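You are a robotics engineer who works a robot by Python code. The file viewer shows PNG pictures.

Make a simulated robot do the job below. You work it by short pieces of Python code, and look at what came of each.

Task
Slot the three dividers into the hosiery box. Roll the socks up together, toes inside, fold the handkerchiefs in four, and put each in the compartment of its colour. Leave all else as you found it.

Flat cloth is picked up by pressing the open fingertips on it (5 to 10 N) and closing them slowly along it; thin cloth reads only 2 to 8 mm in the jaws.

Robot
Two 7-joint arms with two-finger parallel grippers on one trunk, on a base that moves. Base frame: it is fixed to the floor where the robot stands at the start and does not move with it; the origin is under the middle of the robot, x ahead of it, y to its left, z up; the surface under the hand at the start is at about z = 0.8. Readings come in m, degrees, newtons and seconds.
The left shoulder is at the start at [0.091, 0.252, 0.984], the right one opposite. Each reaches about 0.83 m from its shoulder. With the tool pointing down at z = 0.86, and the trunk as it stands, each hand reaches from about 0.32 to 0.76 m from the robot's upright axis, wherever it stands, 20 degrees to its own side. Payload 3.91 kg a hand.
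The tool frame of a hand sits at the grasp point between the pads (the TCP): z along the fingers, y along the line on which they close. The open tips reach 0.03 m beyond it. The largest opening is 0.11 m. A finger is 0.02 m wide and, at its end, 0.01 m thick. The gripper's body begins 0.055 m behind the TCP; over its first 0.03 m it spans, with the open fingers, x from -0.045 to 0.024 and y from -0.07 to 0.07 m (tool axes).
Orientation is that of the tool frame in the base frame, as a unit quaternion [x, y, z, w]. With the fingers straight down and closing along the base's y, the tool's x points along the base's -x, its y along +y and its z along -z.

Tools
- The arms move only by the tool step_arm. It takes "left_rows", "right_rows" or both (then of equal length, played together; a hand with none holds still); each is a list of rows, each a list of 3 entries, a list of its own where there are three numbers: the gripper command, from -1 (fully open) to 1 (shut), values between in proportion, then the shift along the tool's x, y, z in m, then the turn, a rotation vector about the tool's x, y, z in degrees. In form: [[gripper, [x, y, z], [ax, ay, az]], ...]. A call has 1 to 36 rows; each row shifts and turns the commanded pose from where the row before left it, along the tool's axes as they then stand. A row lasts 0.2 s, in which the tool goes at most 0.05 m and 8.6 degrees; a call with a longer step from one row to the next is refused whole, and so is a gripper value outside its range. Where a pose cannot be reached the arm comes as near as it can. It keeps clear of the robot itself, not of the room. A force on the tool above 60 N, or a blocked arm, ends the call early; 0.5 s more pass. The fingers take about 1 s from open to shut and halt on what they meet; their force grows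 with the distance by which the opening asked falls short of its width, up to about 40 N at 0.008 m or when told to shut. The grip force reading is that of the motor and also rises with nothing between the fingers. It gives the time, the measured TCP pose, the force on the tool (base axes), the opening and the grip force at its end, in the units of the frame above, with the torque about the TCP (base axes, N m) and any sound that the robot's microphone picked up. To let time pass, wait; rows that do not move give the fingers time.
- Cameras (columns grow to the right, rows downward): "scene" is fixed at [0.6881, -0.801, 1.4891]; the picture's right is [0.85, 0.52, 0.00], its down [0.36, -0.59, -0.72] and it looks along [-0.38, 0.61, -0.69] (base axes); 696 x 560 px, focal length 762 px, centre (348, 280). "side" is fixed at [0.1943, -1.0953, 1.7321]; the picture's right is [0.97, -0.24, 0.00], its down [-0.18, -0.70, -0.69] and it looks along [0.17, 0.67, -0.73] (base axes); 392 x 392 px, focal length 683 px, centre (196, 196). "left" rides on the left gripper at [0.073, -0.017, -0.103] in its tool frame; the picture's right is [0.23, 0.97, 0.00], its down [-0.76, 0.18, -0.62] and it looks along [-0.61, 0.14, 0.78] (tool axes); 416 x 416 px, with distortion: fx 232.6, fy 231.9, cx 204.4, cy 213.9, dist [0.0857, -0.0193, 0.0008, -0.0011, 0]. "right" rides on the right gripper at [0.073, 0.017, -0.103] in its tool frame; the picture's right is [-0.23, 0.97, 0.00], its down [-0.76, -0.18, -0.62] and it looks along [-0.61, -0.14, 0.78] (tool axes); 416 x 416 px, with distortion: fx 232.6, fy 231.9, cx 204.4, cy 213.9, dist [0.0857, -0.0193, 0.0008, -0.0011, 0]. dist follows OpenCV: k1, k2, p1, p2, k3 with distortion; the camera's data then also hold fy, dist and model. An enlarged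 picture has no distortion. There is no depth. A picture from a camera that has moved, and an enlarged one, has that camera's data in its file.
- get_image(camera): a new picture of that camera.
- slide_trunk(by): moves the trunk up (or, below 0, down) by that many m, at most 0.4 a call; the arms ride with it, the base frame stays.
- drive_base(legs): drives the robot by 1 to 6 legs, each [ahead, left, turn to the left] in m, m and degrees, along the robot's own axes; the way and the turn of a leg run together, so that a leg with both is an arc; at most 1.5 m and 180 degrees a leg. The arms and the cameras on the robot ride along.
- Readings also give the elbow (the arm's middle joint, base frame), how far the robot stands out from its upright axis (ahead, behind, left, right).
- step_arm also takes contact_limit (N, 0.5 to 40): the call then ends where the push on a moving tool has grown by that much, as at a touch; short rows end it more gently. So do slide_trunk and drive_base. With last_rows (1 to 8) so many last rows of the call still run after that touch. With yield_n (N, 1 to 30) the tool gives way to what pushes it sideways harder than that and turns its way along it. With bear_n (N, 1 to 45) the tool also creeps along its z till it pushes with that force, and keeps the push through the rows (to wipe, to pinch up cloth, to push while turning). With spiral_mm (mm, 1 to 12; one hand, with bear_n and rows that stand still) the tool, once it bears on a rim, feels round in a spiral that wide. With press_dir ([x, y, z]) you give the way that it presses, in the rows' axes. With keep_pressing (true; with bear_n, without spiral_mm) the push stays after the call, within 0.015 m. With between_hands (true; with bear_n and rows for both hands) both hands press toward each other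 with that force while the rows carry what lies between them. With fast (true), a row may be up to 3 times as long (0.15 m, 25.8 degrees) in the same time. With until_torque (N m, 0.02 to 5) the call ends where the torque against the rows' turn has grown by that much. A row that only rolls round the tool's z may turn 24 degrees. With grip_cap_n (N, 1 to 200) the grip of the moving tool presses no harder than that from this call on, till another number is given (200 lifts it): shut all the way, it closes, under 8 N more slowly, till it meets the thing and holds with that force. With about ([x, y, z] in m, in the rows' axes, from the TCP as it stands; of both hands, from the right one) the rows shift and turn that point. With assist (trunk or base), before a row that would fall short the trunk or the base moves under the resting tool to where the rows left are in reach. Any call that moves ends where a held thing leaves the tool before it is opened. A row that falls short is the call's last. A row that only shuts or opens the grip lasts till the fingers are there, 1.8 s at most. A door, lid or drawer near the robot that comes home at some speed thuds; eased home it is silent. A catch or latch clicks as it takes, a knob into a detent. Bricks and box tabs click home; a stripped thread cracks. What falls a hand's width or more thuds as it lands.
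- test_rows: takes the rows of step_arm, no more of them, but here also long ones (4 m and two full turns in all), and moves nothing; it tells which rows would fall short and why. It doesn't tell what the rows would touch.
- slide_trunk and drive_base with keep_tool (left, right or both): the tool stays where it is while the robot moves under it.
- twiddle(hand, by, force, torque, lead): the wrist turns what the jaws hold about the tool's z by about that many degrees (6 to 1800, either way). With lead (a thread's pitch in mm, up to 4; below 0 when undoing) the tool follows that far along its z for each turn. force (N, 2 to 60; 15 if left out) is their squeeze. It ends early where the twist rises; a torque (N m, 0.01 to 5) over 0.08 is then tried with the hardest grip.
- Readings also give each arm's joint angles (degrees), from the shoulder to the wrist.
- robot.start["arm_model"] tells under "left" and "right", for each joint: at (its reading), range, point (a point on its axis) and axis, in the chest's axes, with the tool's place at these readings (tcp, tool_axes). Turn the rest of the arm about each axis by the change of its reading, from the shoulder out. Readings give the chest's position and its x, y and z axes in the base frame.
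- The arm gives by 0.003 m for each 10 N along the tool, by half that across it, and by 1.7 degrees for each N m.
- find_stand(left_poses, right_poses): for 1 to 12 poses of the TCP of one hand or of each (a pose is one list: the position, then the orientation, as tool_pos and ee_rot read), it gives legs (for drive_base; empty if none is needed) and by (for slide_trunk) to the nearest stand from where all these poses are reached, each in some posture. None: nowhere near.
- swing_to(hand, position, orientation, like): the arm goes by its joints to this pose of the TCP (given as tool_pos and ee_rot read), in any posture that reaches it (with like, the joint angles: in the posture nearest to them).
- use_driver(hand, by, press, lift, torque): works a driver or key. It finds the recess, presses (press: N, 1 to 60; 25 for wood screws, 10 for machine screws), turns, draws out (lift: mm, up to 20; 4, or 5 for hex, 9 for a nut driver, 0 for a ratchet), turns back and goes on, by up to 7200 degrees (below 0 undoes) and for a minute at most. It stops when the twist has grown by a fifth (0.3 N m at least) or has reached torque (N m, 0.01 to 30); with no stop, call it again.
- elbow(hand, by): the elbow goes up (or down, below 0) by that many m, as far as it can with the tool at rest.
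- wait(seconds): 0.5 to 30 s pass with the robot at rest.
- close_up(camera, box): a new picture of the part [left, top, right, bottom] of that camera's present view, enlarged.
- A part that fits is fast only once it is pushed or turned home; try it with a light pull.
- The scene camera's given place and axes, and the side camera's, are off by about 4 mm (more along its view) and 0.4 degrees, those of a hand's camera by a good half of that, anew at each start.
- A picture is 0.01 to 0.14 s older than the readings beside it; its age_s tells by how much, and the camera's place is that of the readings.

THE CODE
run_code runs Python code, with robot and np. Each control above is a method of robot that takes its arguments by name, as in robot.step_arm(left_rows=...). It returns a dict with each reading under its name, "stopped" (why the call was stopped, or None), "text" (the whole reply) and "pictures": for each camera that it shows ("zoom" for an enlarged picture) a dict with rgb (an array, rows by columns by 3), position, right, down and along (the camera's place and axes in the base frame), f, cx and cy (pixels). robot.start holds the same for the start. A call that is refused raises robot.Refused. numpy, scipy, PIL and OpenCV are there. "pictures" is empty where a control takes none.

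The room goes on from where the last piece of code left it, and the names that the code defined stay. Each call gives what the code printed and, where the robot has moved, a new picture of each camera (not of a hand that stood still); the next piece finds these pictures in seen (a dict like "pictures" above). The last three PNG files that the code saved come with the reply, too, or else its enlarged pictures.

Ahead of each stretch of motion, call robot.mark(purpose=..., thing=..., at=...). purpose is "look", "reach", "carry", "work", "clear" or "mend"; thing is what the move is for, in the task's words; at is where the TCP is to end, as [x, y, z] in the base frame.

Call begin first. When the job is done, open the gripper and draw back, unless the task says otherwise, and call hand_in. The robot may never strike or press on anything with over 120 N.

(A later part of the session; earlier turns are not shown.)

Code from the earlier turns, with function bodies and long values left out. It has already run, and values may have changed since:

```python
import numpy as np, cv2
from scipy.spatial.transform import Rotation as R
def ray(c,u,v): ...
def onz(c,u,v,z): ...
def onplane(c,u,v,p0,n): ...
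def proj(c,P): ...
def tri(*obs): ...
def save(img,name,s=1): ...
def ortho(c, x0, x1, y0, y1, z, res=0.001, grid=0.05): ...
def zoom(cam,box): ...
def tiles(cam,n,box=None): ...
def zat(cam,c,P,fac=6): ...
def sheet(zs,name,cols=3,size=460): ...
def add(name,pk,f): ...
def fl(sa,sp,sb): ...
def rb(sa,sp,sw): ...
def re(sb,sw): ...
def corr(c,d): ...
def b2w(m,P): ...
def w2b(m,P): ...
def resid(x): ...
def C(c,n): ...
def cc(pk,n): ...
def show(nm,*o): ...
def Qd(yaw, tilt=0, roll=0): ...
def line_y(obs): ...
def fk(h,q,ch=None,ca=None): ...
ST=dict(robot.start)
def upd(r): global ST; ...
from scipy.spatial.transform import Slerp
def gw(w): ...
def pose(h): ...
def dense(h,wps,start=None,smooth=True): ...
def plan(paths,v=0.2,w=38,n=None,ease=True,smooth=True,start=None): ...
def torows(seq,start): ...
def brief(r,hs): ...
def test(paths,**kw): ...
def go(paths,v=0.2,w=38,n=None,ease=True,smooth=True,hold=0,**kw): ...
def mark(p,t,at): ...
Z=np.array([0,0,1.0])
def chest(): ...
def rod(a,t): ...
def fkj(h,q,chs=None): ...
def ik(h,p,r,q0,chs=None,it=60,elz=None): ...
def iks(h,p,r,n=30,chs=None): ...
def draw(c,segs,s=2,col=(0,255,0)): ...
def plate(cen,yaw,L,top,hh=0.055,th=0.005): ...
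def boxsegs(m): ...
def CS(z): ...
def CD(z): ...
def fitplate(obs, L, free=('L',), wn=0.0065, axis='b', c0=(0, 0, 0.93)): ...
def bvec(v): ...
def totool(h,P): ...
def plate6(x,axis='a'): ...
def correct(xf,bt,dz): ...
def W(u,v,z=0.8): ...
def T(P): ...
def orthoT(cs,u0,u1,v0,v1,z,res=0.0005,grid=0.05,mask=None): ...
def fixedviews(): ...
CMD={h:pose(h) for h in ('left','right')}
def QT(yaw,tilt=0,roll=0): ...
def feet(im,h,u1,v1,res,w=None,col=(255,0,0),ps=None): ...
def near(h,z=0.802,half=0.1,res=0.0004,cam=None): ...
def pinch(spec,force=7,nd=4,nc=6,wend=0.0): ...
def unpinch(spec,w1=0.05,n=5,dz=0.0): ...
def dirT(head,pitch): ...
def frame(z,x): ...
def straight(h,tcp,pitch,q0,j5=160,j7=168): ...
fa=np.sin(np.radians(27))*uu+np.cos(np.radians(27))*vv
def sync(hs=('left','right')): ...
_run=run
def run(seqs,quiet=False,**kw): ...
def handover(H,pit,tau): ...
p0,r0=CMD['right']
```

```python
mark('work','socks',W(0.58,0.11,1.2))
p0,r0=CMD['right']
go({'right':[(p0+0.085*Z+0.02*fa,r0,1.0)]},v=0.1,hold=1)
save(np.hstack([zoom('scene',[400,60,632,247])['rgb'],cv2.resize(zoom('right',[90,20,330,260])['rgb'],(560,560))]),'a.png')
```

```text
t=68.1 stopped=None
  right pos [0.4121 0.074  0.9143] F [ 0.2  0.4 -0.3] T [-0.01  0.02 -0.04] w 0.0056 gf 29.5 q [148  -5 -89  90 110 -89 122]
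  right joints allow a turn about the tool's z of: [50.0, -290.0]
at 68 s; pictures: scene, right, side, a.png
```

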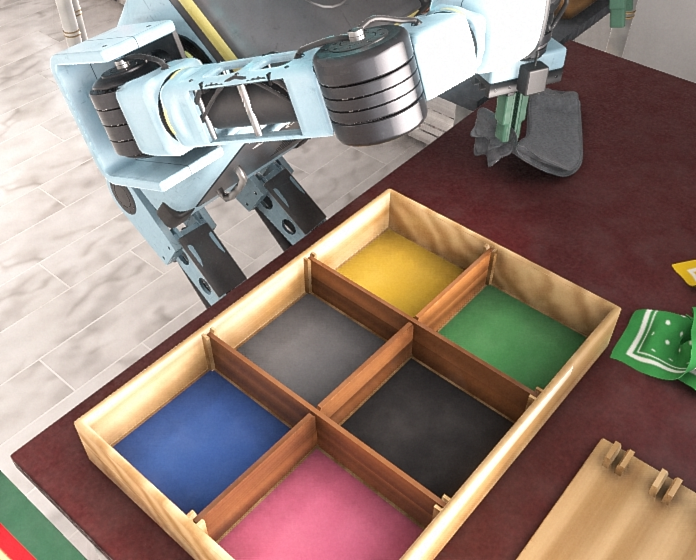

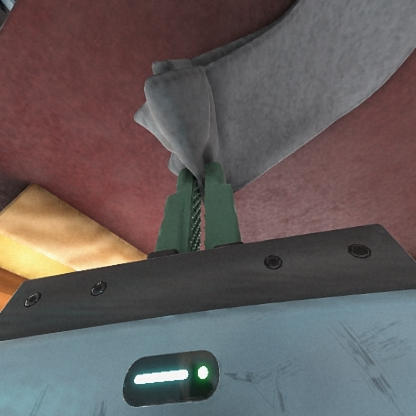

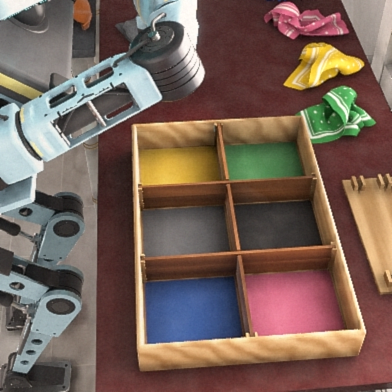

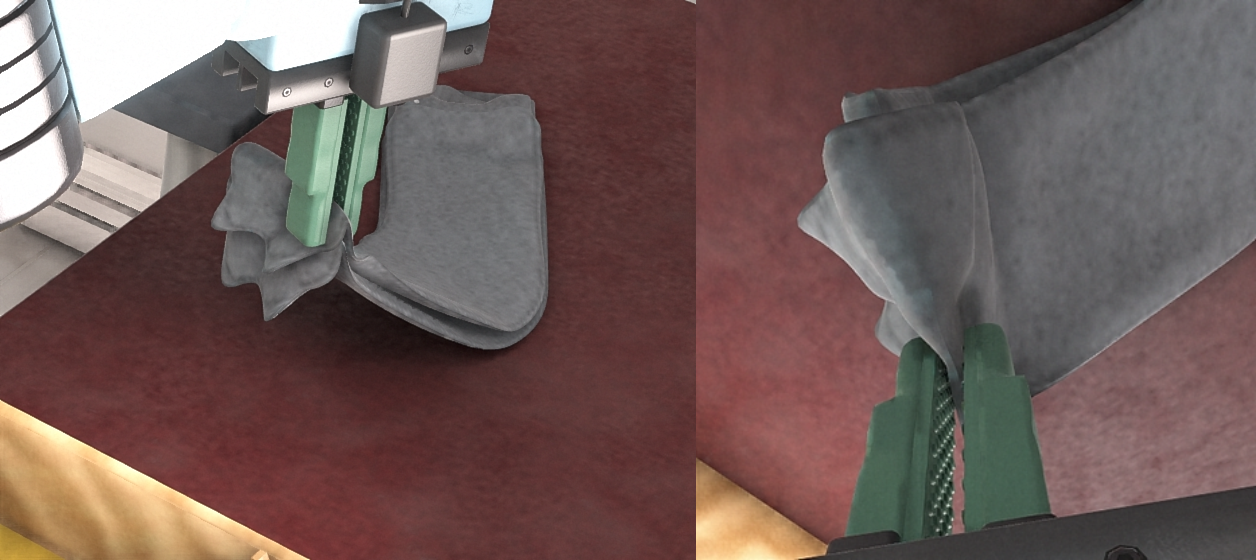

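```python
r=upd(robot.slide_trunk(by=0.16));print(r['text']);sync()
ch,ca=chest();print(T(ch),np.degrees(np.arcsin(-ca[0,2])),T(fkj('left',ST['left_joint angles'])[3][1]))
p0,r0=CMD['right']
for H,pit,tau in [((0.55,0.13,1.20),20,45),((0.52,0.10,1.20),20,45),((0.55,0.13,1.20),20,30),((0.55,0.10,1.22),20,55)]:
    q,P,rL,pR,rR,pt=handover(H,pit,tau)
    qq,e,el=ik('right',pR,rR,ST['right_joint angles'])
    print(H,tau,np.round(q),'Lelbow',T(pt[3]),'R',T(pR),np.round(qq),round(e,4),T(el),'wrist',T(fkj('right',qq)[3][5]))
    mid=Slerp([0,1],R.concatenate([r0,rR]))
    print('   ',test({'right':[(pR,rR)]}))
```

```text
time_s: 70.7
left_tool_pos: [0.471, 0.3184, 1.1623]
left_ee_rot: [-0.055, 0.993, 0.005, 0.103]
left_force: [0.3, -0.2, 0.3]
left_wrist_torque: [0.0, 0.04, 0.02]
left_grip_width: 0.0499
left_finger_force: 0.2
left_joint angles: [131.2, 67.5, -66.9, 114.0, 100.1, -115.1, 63.0]
left_elbow: [0.2861, 0.5321, 1.185]
right_tool_pos: [0.4126, 0.0738, 1.0729]
right_ee_rot: [0.306, 0.952, -0.001, 0.0]
right_force: [0.2, 0.2, 0.1]
right_wrist_torque: [-0.01, 0.01, -0.05]
right_grip_width: 0.0056
right_finger_force: 29.2
right_joint angles: [120.3, -8.0, -71.3, 84.3, 91.8, -108.5, 120.2]
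right_elbow: [0.3559, -0.2129, 1.165]
trunk travel left (down, up): [-0.4, 0.114]
robot x, y, heading: [-0.0045, 0.0204, -8.6]
stands out: [0.46, 0.29, 0.62, 0.32]
chest position: [0.0435, 0.0132, 1.1451]
chest axes: [[0.8823, -0.1323, -0.4518], [0.1482, 0.989, -0.0001], [0.4468, -0.0668, 0.8921]]
[0.041  0.0196 1.1451] 26.859228856838115 [0.0585 0.2716 1.136 ]
(0.55, 0.13, 1.2) 45 [ 87.  49. -53. 115. 160.   0.  53.] Lelbow [0.2714 0.5088 1.0357] R [0.5588 0.0928 1.2267] [133.   4. -71.  85.  60. -92. 127.] 0.0 [ 0.3774 -0.2243  1.2377] wrist [0.4209 0.0587 1.3528]
    every row is in reach
(0.52, 0.1, 1.2) 45 [ 88.  48. -55. 119. 160.   0.  54.] Lelbow [0.2777 0.5028 1.0353] R [0.5253 0.0621 1.2267] [135.   8. -71.  95.  61. -98. 136.] 0.0002 [ 0.3742 -0.2486  1.2464] wrist [0.3847 0.041  1.3527]
    every row is in reach
(0.55, 0.13, 1.2) 30 [ 87.  49. -53. 115. 160.   0.  68.] Lelbow [0.2714 0.5088 1.0357] R [0.5614 0.0956 1.2294] [ 137.   -4.  -72.   68.   69. -100.  120.] 0.0002 [ 0.3645 -0.1779  1.2606] wrist [0.4509 0.0915 1.3839]
    every row is in reach
(0.55, 0.1, 1.22) 55 [ 94.  46. -58. 113. 160.   0.  46.] Lelbow [0.2941 0.4939 1.0543] R [0.5552 0.0606 1.2444] [132.  11. -70.  96.  53. -89. 131.] 0.0 [ 0.3778 -0.2681  1.2302] wrist [0.4013 0.0167 1.3467]
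    every row is in reach
at 71 s; pictures: scene, right, left, side
```

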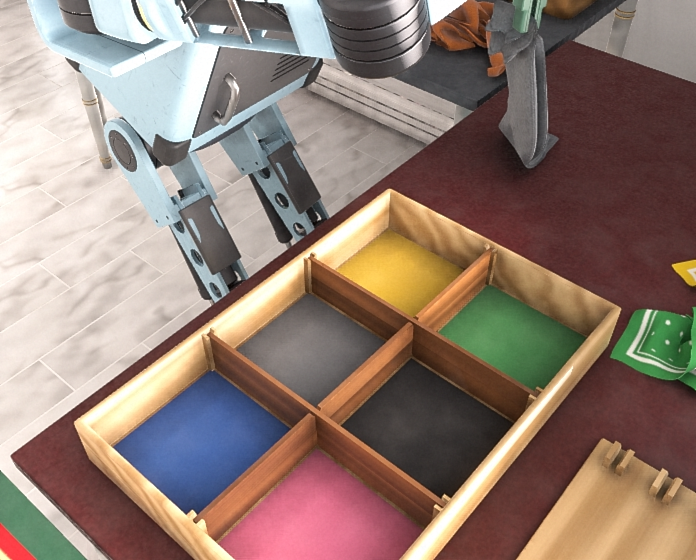

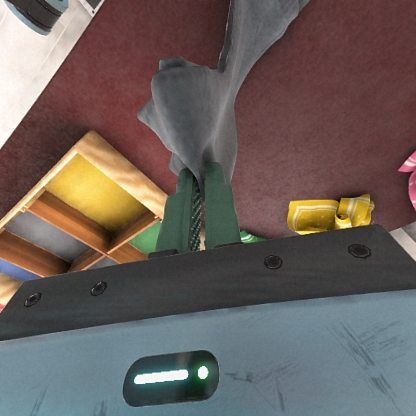

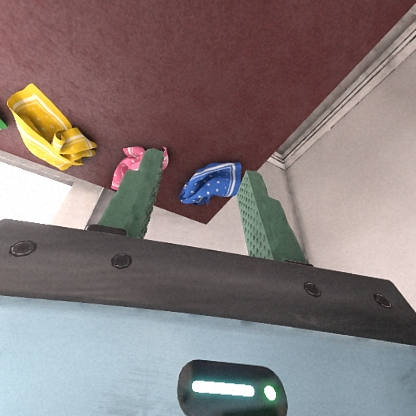

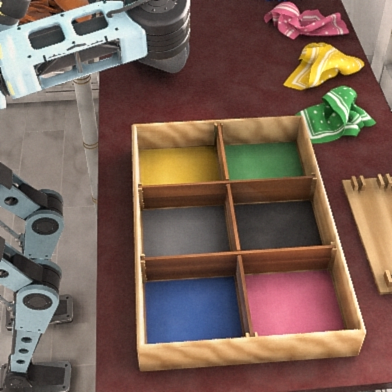

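```python
L1=seen['left'];L1z=zoom('left',[90,120,260,290]);L1y=zoom('left',[0,60,130,190])
qH,PH,rLH,pRH,rRH,pt=handover((0.55,0.13,1.20),20,35)
zL=rLH.apply([0,0,1]);print(np.round(qH),T(zL))
q0=np.array(ST['left_joint angles'])
for s in np.linspace(0,1,7):
    P,Ro,J,pt=fkj('left',q0+s*(qH-q0));print('   ',T(P),T(Ro[:,2]),T(pt[3]))
pre=pRH+0.075*zL
t=test({'right':[(pre,rRH),(pRH,)]});print(t)
if t.startswith('every'): go({'right':[(pre,rRH)]},v=0.14,w=25,hold=3)
```

```text
[ 87.  49. -53. 115. 160.   0.  63.] [ 0.5084 -0.7903  0.342 ]
    [0.4177 0.3855 1.163 ] [ 0.198   0.0507 -0.9789] [0.2033 0.5687 1.1853]
    [0.4351 0.2964 1.1413] [ 0.1709 -0.3251 -0.9301] [0.2231 0.5604 1.1693]
    [0.4386 0.2148 1.1435] [ 0.0908 -0.6646 -0.7417] [0.2406 0.5515 1.149 ]
    [0.4432 0.1537 1.1659] [ 0.0387 -0.8996 -0.4351] [0.2548 0.5418 1.1249]
    [0.462  0.1203 1.1954] [ 0.0841 -0.9929 -0.0842] [0.265  0.5314 1.0974]
    [0.4998 0.1145 1.2127] [ 0.2522 -0.9453  0.2071] [0.2707 0.5204 1.0674]
    [0.5501 0.13   1.1999] [ 0.5084 -0.7903  0.342 ] [0.2714 0.5088 1.0357]
every row is in reach
t=74.6 stopped=None
  right pos [ 0.5961 -0.0554  1.2557] F [ 0.5  0.6 -1.2] T [-0.12  0.02 -0.05] w 0.0056 gf 28.7 q [143   7 -80  71  76 -90 116]
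  right joints allow a turn about the tool's z of: [60.0, -280.0]
at 75 s; pictures: scene, right, side, 234_zoom.png, 235_zoom.png
```

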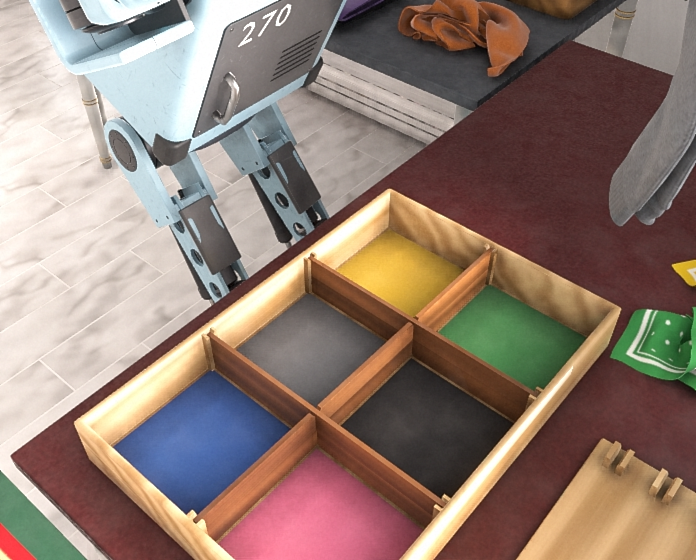

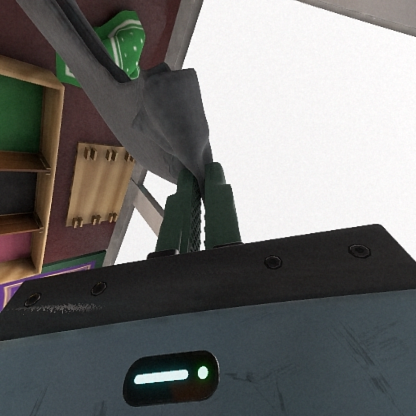

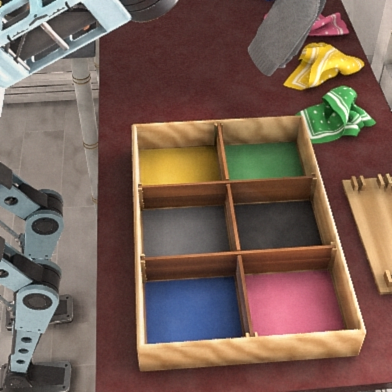

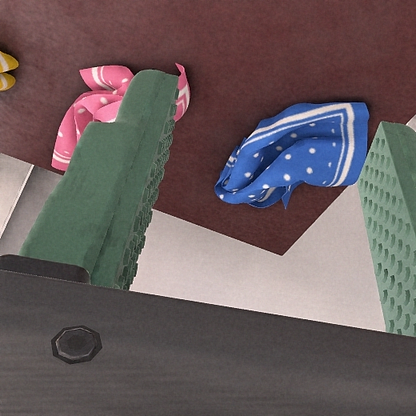

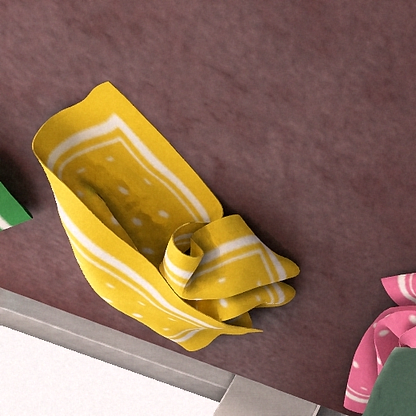

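```python
def swq(h,q,quiet=False):
    P,Ro,J,pt=fkj(h,q)
    r=upd(robot.swing_to(hand=h,position=[float(x) for x in P],orientation=[float(x) for x in R.from_matrix(Ro).as_quat()],like=[float(x) for x in q]));sync([h])
    if not quiet: brief(r,[h]);print('  wanted',np.round(q),'pos err',pose(h)[0]-P)
    return r
mark('reach','socks',PH)
try: swq('left',qH)
except robot.Refused as ex: print(ex)
```

```text
it found no way there; nothing moved
at 75 s; pictures: scene, side
```

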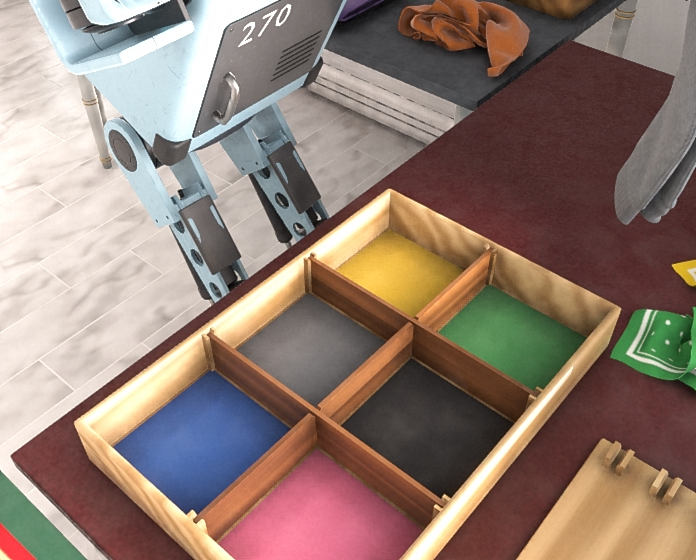

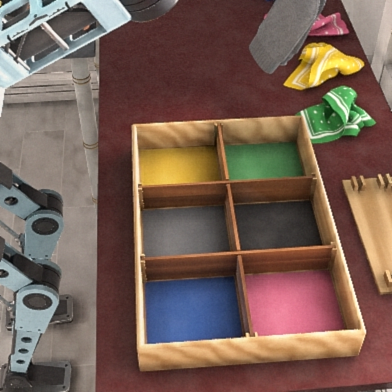

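```python
pl,rl=CMD['left']
mid=Slerp([0,1],R.concatenate([rl,rLH]))
for back in (0,0.03,0.06,0.1):
    tg=PH-back*zL
    print(back,test({'left':[(tg-0.08*zL,rLH),(tg,)]}))
print(test({'left':[(PH-0.08*zL,rLH),(PH,)],'right':[(pre,),(pre,)]}))
print(test({'left':[(PH-0.08*zL,rLH),(PH,),(PH,)],'right':[(pre,),(pre,),(pRH,)]}))
```

```text
0 every row is in reach
0.03 every row is in reach
0.06 every row is in reach
0.1 left hand would fall short: row 1 (row 1: joint 5 at its end (1 is at the shoulder); short by 0.032 m and 34.0 degrees; another posture of the arm reaches the last pose; with assist the robot looks for a place from which the rows are in reach)
every row is in reach
every row is in reach
at 75 s; pictures: scene, side
```

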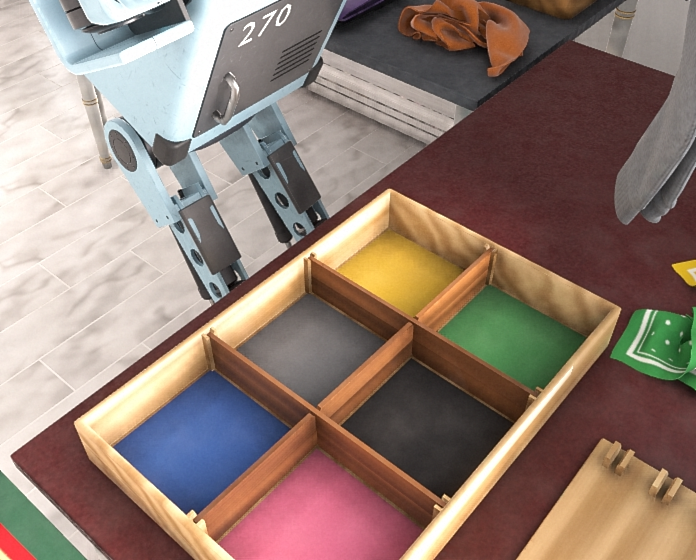

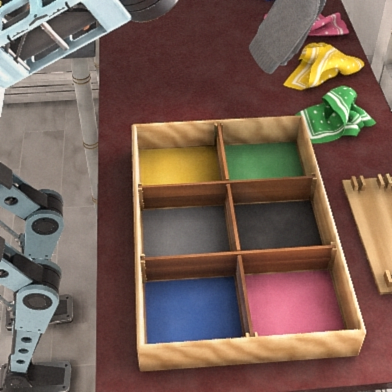

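```python
def rowsof(h,wps):
    P,Rs,G=dense(h,wps);return torows(list(zip(P[1:],Rs[1:],G[1:])),CMD[h])
base=rowsof('left',[(PH-0.06*zL,rLH),(PH,)])
print(robot.test_rows(left_rows=base+[[0,[0,0,0],[0,0,30]]]*19)['text'])
print(robot.test_rows(left_rows=base+[[0,[0,0,0],[0,0,-30]]]*10)['text'])
```

```text
left hand would fall short: row 21 (row 21: joint 5, 7 at its end (1 is at the shoulder); short by 0.002 m and 10.0 degrees; another posture of the arm reaches the last pose; with assist the robot looks for a place from which the rows are in reach)
left hand would fall short: row 6, 7, 8, 9, 10, 11, 12 (row 6: joint 5, 7 at its end (1 is at the shoulder); short by 0.001 m and 6.0 degrees; another posture of the arm reaches the last pose; with assist the robot looks for a place from which the rows are in reach)
at 75 s; pictures: scene, side
```

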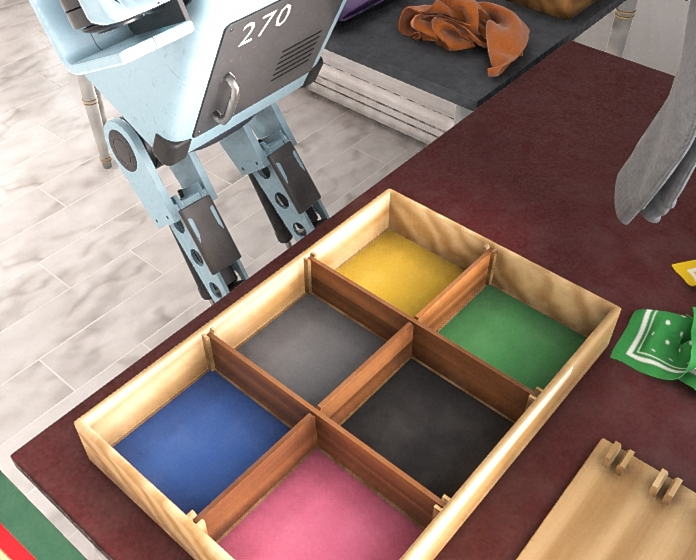

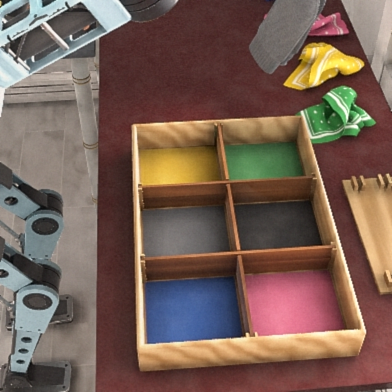

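```python
go({'left':[(PH-0.06*zL,rLH,gw(0.055)),(PH,)]},v=0.15,w=35,hold=1)
save(np.hstack([zoom('left',[70,0,330,260])['rgb'],zoom('right',[60,0,320,260])['rgb']]),'a.png',1.7)
```

```text
t=80.7 stopped=None
  left pos [0.5632 0.0458 1.2026] F [ 0.5 -0.8  1.1] T [ 0.09  0.02 -0.01] w 0.0559 gf 0.0 q [ 88  50 -54 115 152   0  72]
  left joints allow a turn about the tool's z of: [360.0, -110.0]
at 81 s; pictures: scene, left, side, a.png
```

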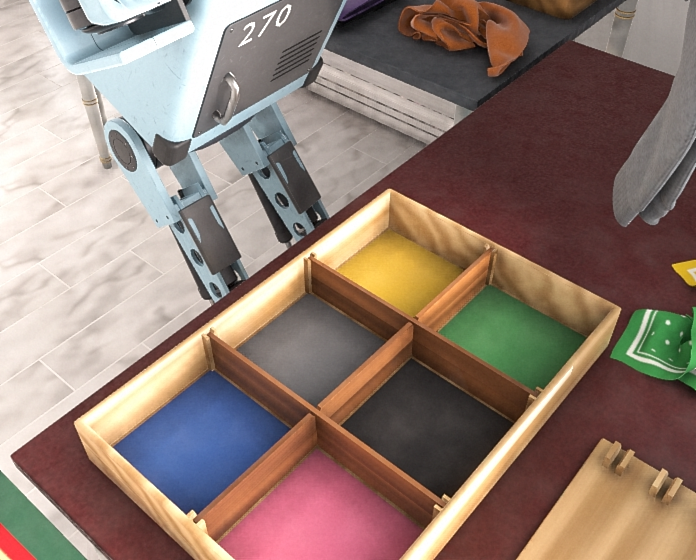

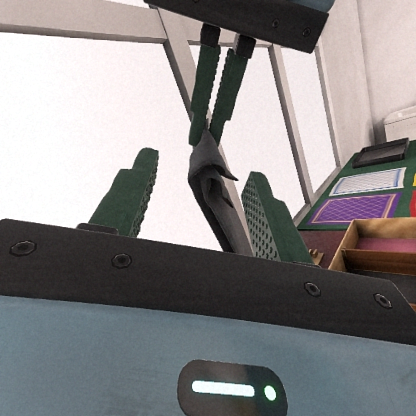

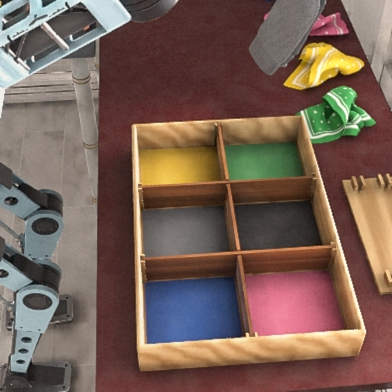

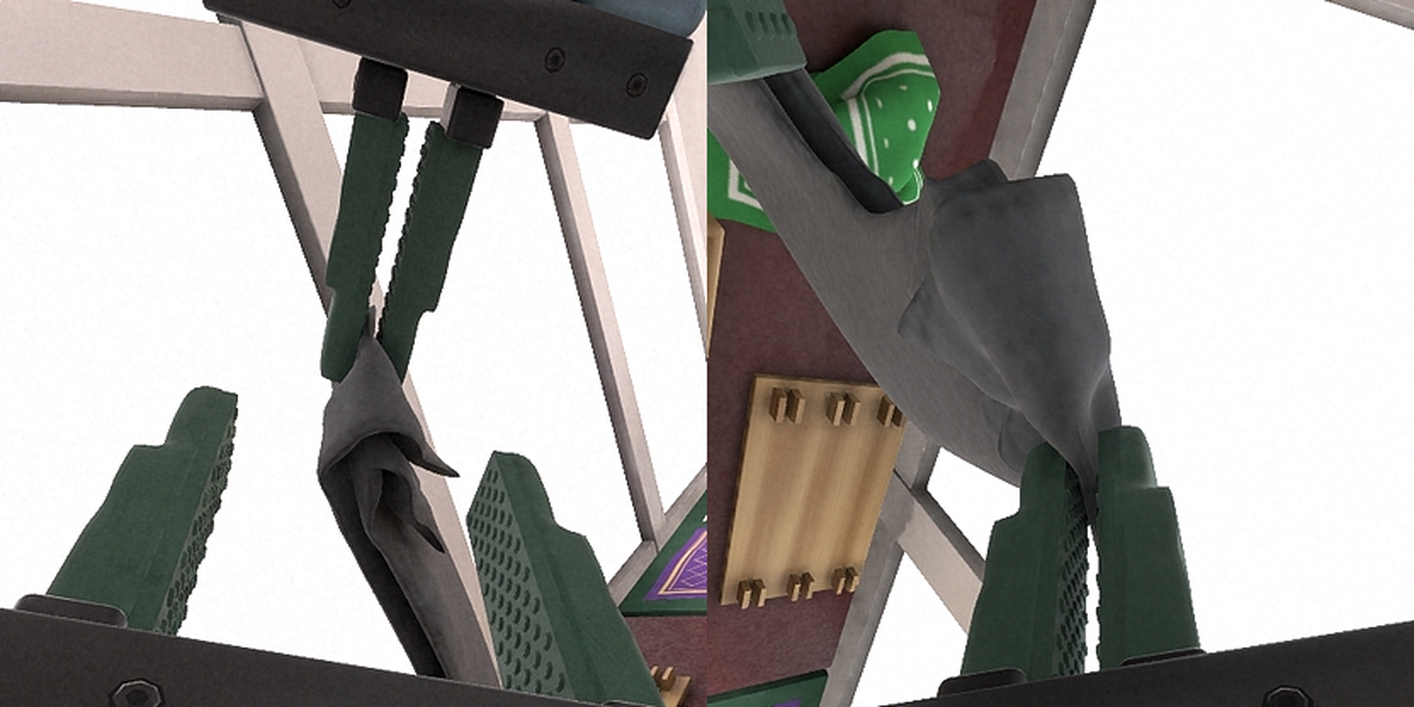

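```python
zl=zoom('left',[160,100,280,220]);zr=zoom('right',[130,40,270,180])
save(np.hstack([zl['rgb'],zr['rgb']]),'a.png',2)
zl2=zoom('left',[70,0,330,260]);zr2=zoom('right',[60,0,320,260])
for nm,a,b in [('apex',(375,433),(1035,180)),('left corner',(320,465),(1075,178)),('tip upper',(459,476),(920,185)),]:
    X,e=tri((zl2,a[0]/1.7,a[1]/1.7),(zr2,(b[0]-707)/1.7,b[1]/1.7));print(nm,'R',totool('right',X),'L',totool('left',X),e)
print('R tips in L',totool('left',pose('right')[0]+pose('right')[1].apply([0,0,0.03])))
pR_,rR_=pose('right')
for uv in [(325,378),(400,380),(372,308)]:
    print(totool('right',onplane(zl2,uv[0]/1.7,uv[1]/1.7,pR_+rR_.apply([0.009,0,0]),rR_.apply([1,0,0]))))
```

```text
apex R [ 0.0597 -0.0001  0.023 ] L [-0.0055  0.0015  0.0578] [0.0023, 0.0023]
left corner R [0.0565 0.009  0.0378] L [-0.0202 -0.0077  0.0611] [0.001, 0.001]
tip upper R [ 0.0634 -0.0231  0.029 ] L [-0.0116  0.0245  0.0542] [0.0046, 0.0046]
R tips in L [-0.0121  0.0015  0.1176]
[0.009  0.0122 0.0319]
[ 0.009  -0.0125  0.0267]
[0.009  0.0023 0.006 ]
at 81 s; pictures: a.png
```

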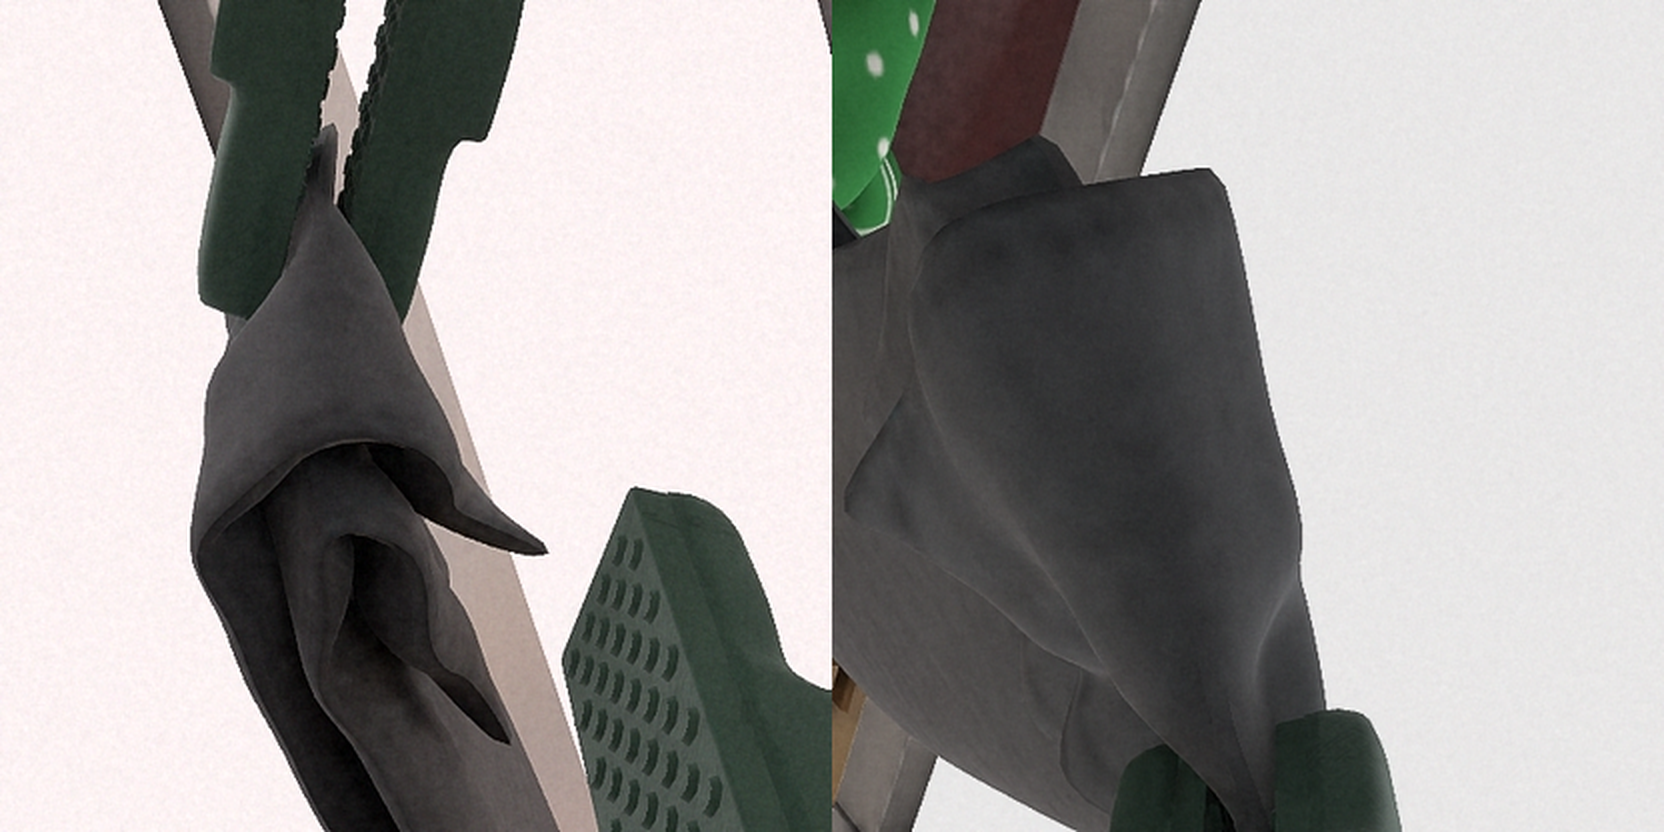

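```python
pL_,rL_=pose('left');pR_,rR_=CMD['right']
tg=pR_+rL_.apply([0.014,-0.004,-0.073])
wps=[(pR_+rL_.apply([0.012,-0.004,-0.025]),),(tg,)]
t=test({'right':wps});print(t)
mark('work','socks',tg)
if t.startswith('every'): go({'right':wps},v=0.06,hold=1)
zl=zoom('left',[110,60,330,280]);zr=zoom('right',[60,0,320,260])
save(np.hstack([zl['rgb'],zr['rgb']]),'a.png',2)
print('R tips in L',totool('left',pose('right')[0]+pose('right')[1].apply([0,0,0.03])))
```

```text
every row is in reach
t=82.8 stopped=None
  right pos [0.5618 0.0097 1.2429] F [ 0.6  0.7 -0.8] T [-0.12  0.05 -0.05] w 0.0056 gf 27.9 q [144   0 -80  74  76 -92 124]
  right joints allow a turn about the tool's z of: [50.0, -130.0]
R tips in L [ 0.0013 -0.0025  0.0444]
at 83 s; pictures: scene, right, side, a.png
```

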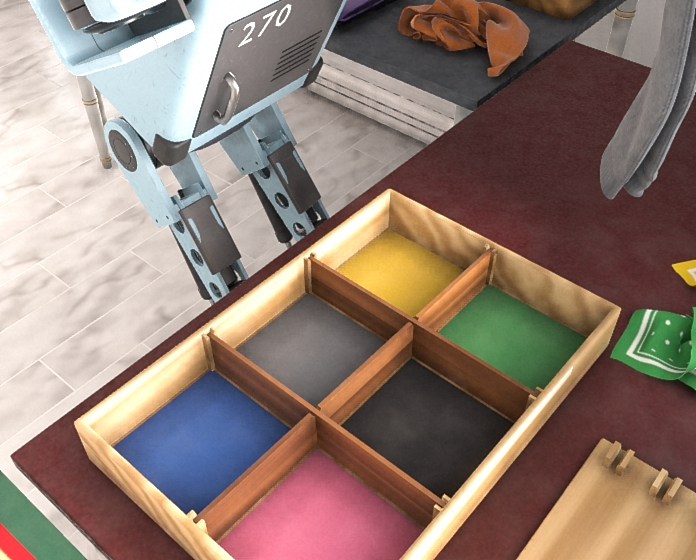

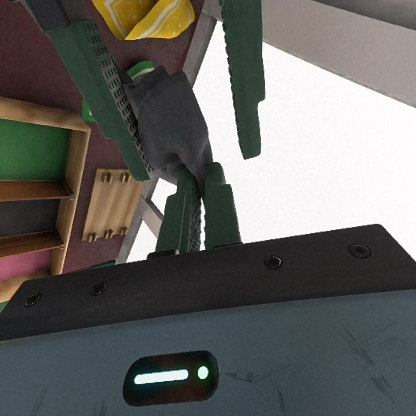

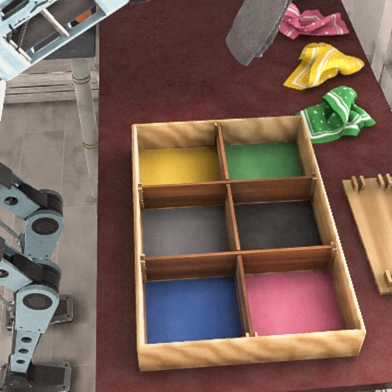

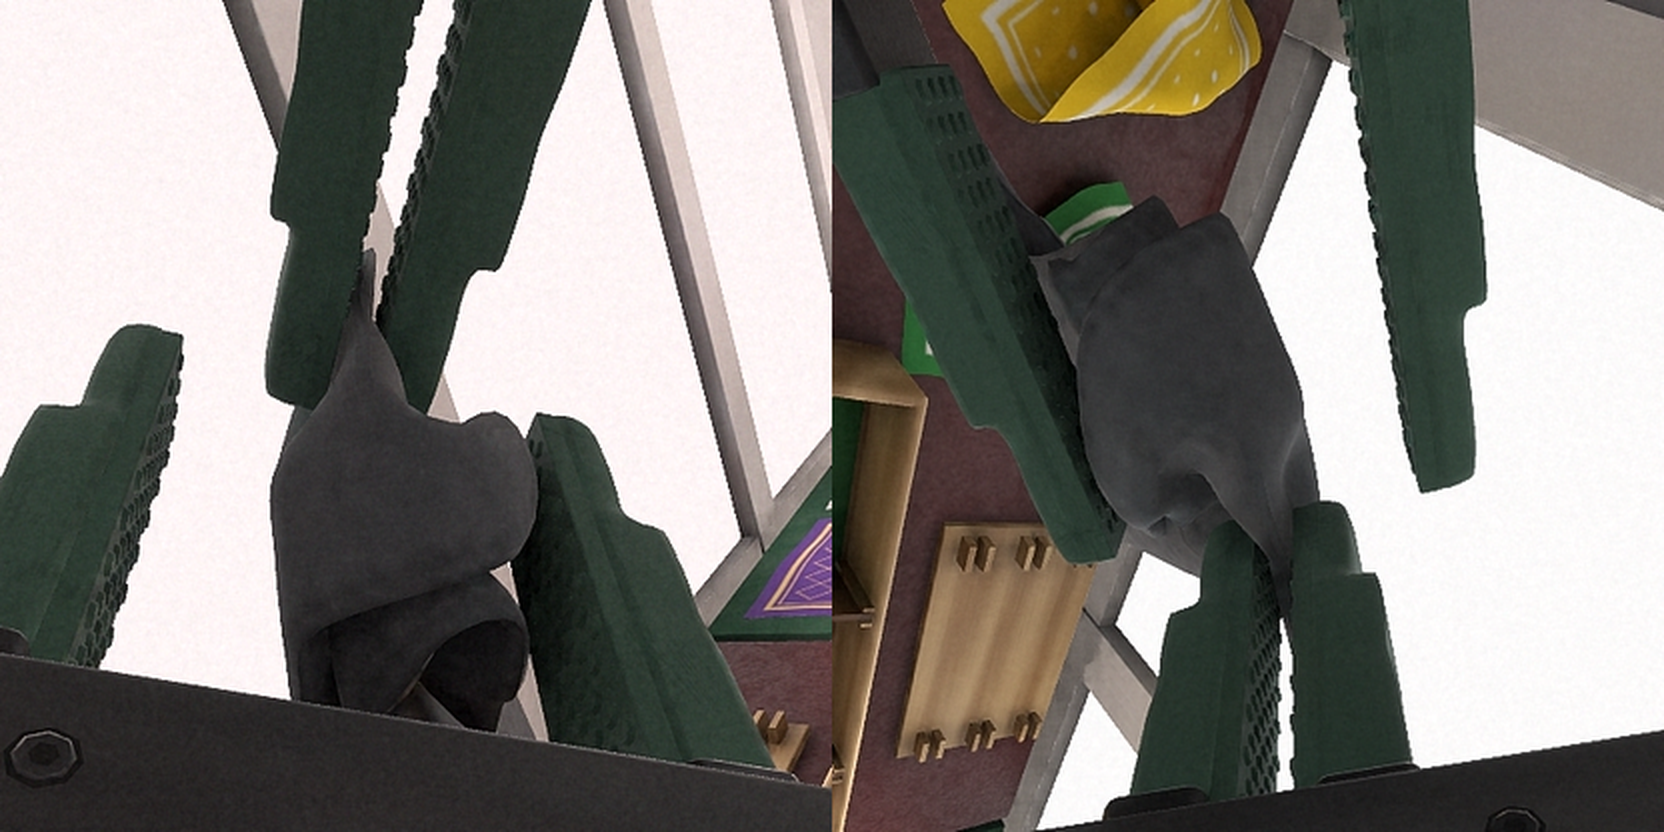

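```python
p,r_=CMD['left']
run({'left':[(p,r_,gw(w)) for w in (0.04,0.025,0.012,0,0)]})
zl=zoom('left',[110,60,330,280]);zr=zoom('right',[60,0,320,260])
save(np.hstack([zl['rgb'],zr['rgb']]),'a.png',2)
```

```text
t=85.4 stopped=None
  left pos [0.5632 0.046  1.202 ] F [ 0.7 -0.8  1.1] T [ 0.09  0.02 -0.02] w 0.0085 gf 23.9 q [ 87  49 -53 115 152   0  71]
  left joints allow a turn about the tool's z of: [360.0, -110.0]
at 86 s; pictures: scene, left, side, a.png
```

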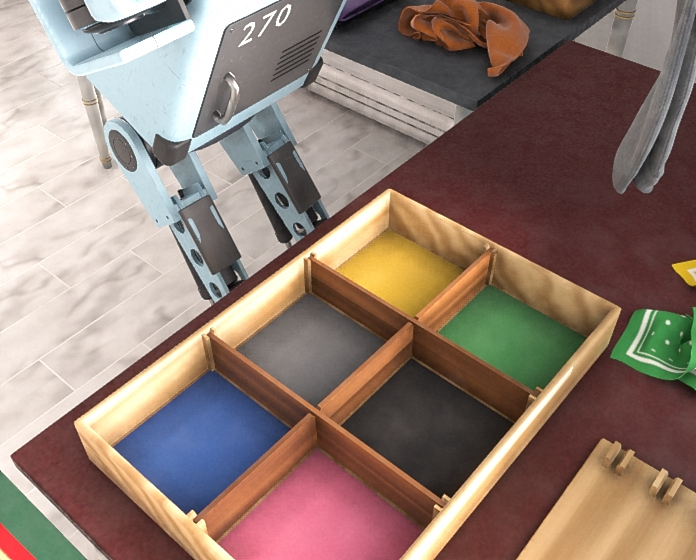

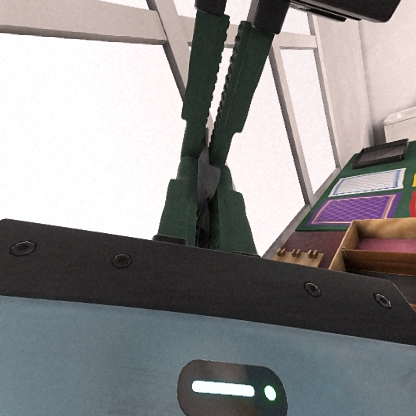

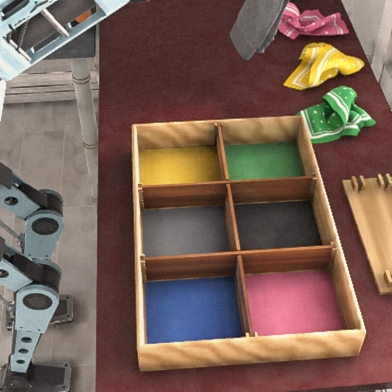

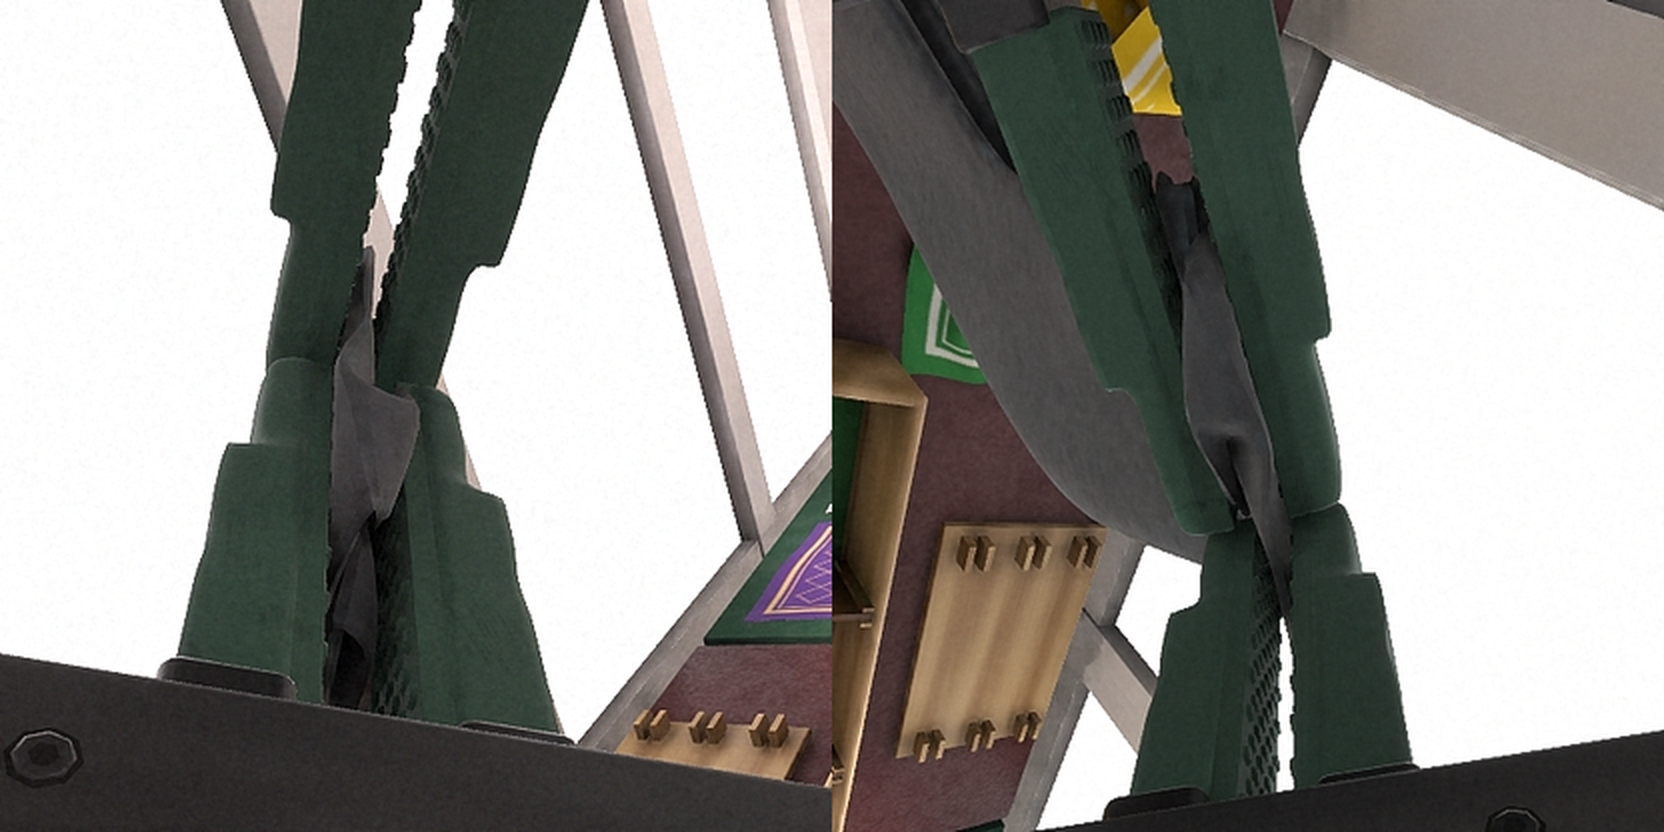

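```python
p,r_=CMD['right'];zR=r_.apply([0,0,1])
PLc=CMD['left'][0]
rot=R.from_rotvec(zL*np.radians(35))
rW=rot*r_;pW=PLc+0.035*zL-0.135*rW.apply([0,0,1])
wps=[(p-0.05*zR+0.005*zL,None,gw(0.06)),(pW,rW,gw(0.10))]
t=test({'right':wps});print(t,T(pW))
if t.startswith('every'):
    mark('clear','socks',pW)
    run({'right':[(p,r_,gw(0.035))]},quiet=True)
    go({'right':wps},v=0.15,hold=1)
save(zoom('right',[0,0,300,300])['rgb'],'a.png',2)
```

```text
right hand would fall short: row 2 (row 2: the arm would meet the robot's body; short by 0.087 m and 35.0 degrees; the last pose is in reach with the trunk moved by 0.05 m; with assist the robot looks for a place from which the rows are in reach) [0.4526 0.047  1.2554]
at 86 s; pictures: scene, side, a.png
```

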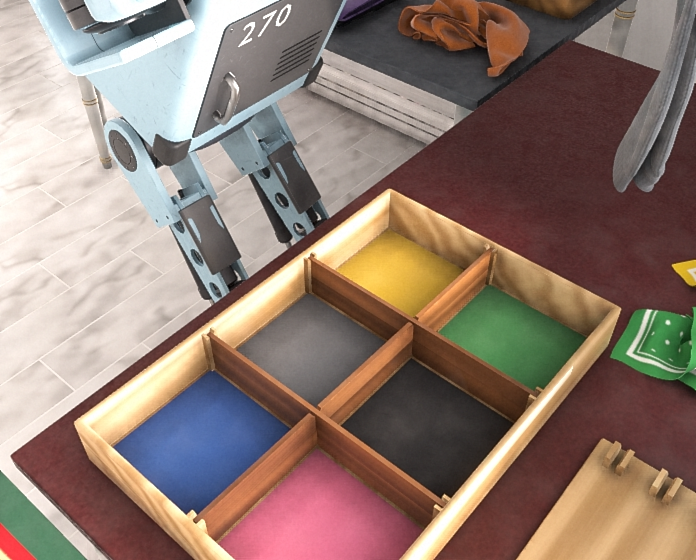

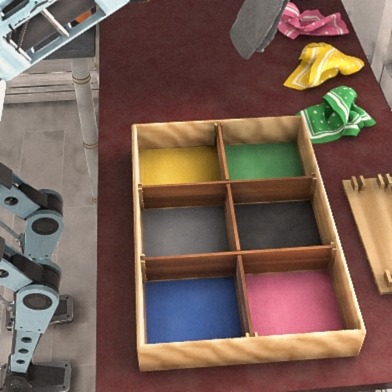

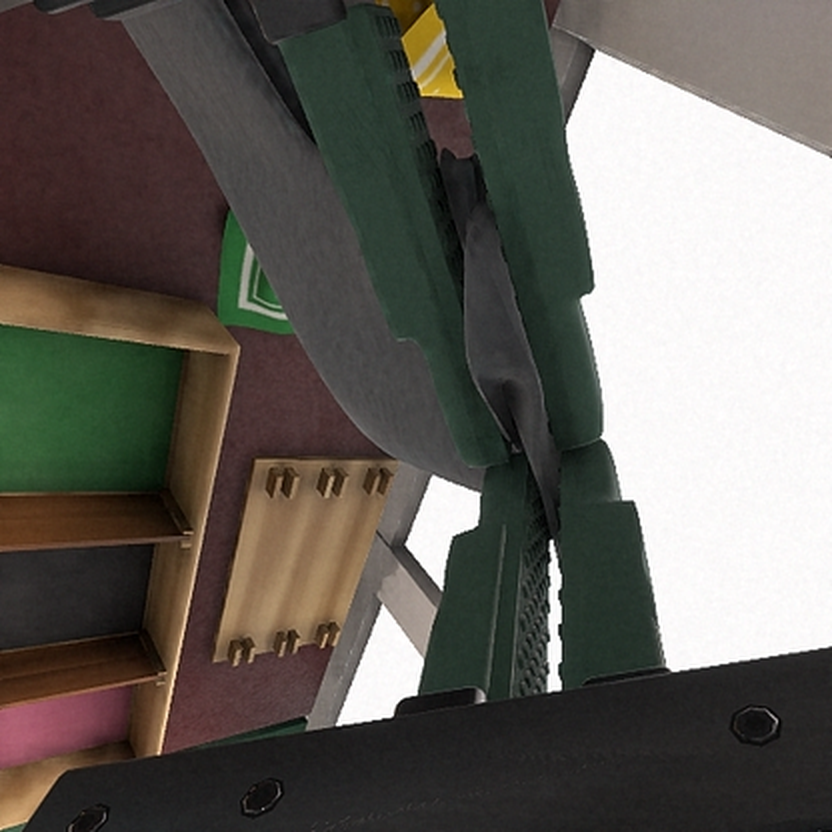

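```python
def camof(h,p,r_):
    c=dict(robot.start['pictures'][h]);p0=np.array(robot.start[h+'_tool_pos']);r0=R.from_quat(robot.start[h+'_ee_rot'])
    M=r_*r0.inv();c['position']=p+M.apply(c['position']-p0)
    for k in('right','down','along'): c[k]=M.apply(c[k])
    return c
p,r_=CMD['right']
for a,b,dist,off in [(0,0,0.13,0.045),(15,0,0.13,0.045),(15,25,0.15,0.03),(30,30,0.16,0.03),(45,35,0.17,0.02),(55,40,0.18,0.02)]:
    rW=R.from_rotvec(zL*np.radians(a))*r_*R.from_euler('y',b,degrees=True)
    pW=PLc+off*zL-dist*rW.apply([0,0,1])
    c=camof('right',pW,rW)
    print(a,b,T(pW),T(rW.apply([0,0,1])),np.round(proj(c,[PLc-0.055*zL,PLc+0.06*zL,PLc-0.2*Z])).tolist(),test({'right':[(p-0.04*zR+0.02*zL,),(pW,rW)]})[:150])
```

```text
0 0 [0.4905 0.0847 1.3155] [ 0.634   0.0747 -0.7698] [[171.0, -23.0], [208.0, 141.0], [96.0, 7.0]] right hand would fall short: row 2 (row 2: the arm would meet the robot's body; short by 0.051 m and 0.0 degrees; the last pose is in reach with the t
15 0 [0.4737 0.0646 1.2939] [ 0.7632  0.2296 -0.604 ] [[171.0, -23.0], [208.0, 141.0], [55.0, 14.0]] right hand would fall short: row 2 (row 2: the arm would meet the robot's body; short by 0.056 m and 13.0 degrees; the last pose is in reach with the 
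15 25 [0.4937 0.025  1.3141] [ 0.4768  0.542  -0.692 ] [[186.0, 21.0], [211.0, 149.0], [105.0, 83.0]] right hand would fall short: row 2 (row 2: the arm would meet the robot's body; short by 0.057 m and 22.0 degrees; another posture of the arm reaches 
30 30 [ 0.4895 -0.008   1.2927] [ 0.4736  0.7145 -0.5149] [[188.0, 26.0], [210.0, 145.0], [80.0, 85.0]] right hand would fall short: row 2 (row 2: the arm would meet the robot's body; short by 0.047 m and 21.0 degrees; another posture of the arm reaches 
45 35 [ 0.4899 -0.0301  1.2629] [ 0.4132  0.8488 -0.3298] [[192.0, 41.0], [212.0, 150.0], [56.0, 85.0]] right hand would fall short: row 2 (row 2: the arm would meet the robot's body; short by 0.076 m and 36.0 degrees; another posture of the arm reaches 
55 40 [ 0.503  -0.0518  1.2464] [ 0.3175  0.9224 -0.2198] [[193.0, 44.0], [211.0, 146.0], [41.0, 74.0]] every row is in reach
at 86 s; pictures: scene, side
```

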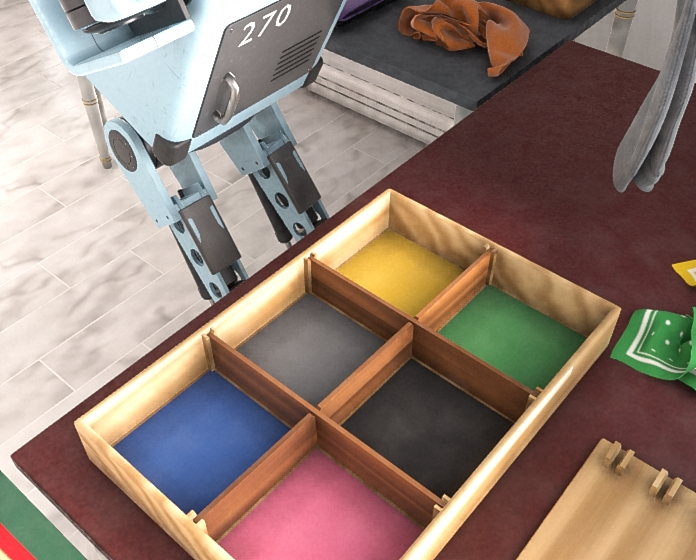

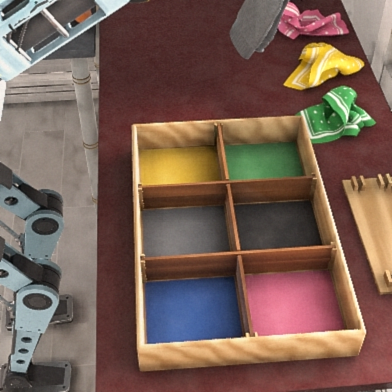

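```python
rW=R.from_rotvec(zL*np.radians(50))*r_*R.from_euler('y',38,degrees=True)
pW=PLc+0.015*zL-0.20*rW.apply([0,0,1])-0.06*Z
c=camof('right',pW,rW);print(T(pW),np.round(proj(c,[PLc-0.055*zL,PLc+0.06*zL,PLc-0.2*Z,PLc-0.35*Z])).tolist())
wps=[(p-0.035*zR+0.03*zL,None,gw(0.05)),(pW,rW,gw(0.10))]
t=test({'right':wps});print(t)
if t.startswith('every'):
    mark('clear','socks',pW)
    run({'right':[(p,r_,gw(0.035))]},quiet=True)
    go({'right':wps},v=0.15,hold=1)
    save(np.rot90(zoom('right',[0,0,300,300])['rgb'],1),'a.png',2)
```

```text
[ 0.4856 -0.0602  1.2002] [[245.0, 47.0], [262.0, 149.0], [99.0, 85.0], [3.0, 76.0]]
every row is in reach
t=91.1 stopped=None
  right pos [ 0.4702 -0.1325  1.2018] F [2.  1.8 1. ] T [-0.17  0.14  0.09] w 0.1005 gf 0.1 q [ 89  37 -31 120  86 -62  79]
  right joints allow a turn about the tool's z of: [90.0, -250.0]
at 92 s; pictures: scene, right, side, a.png
```

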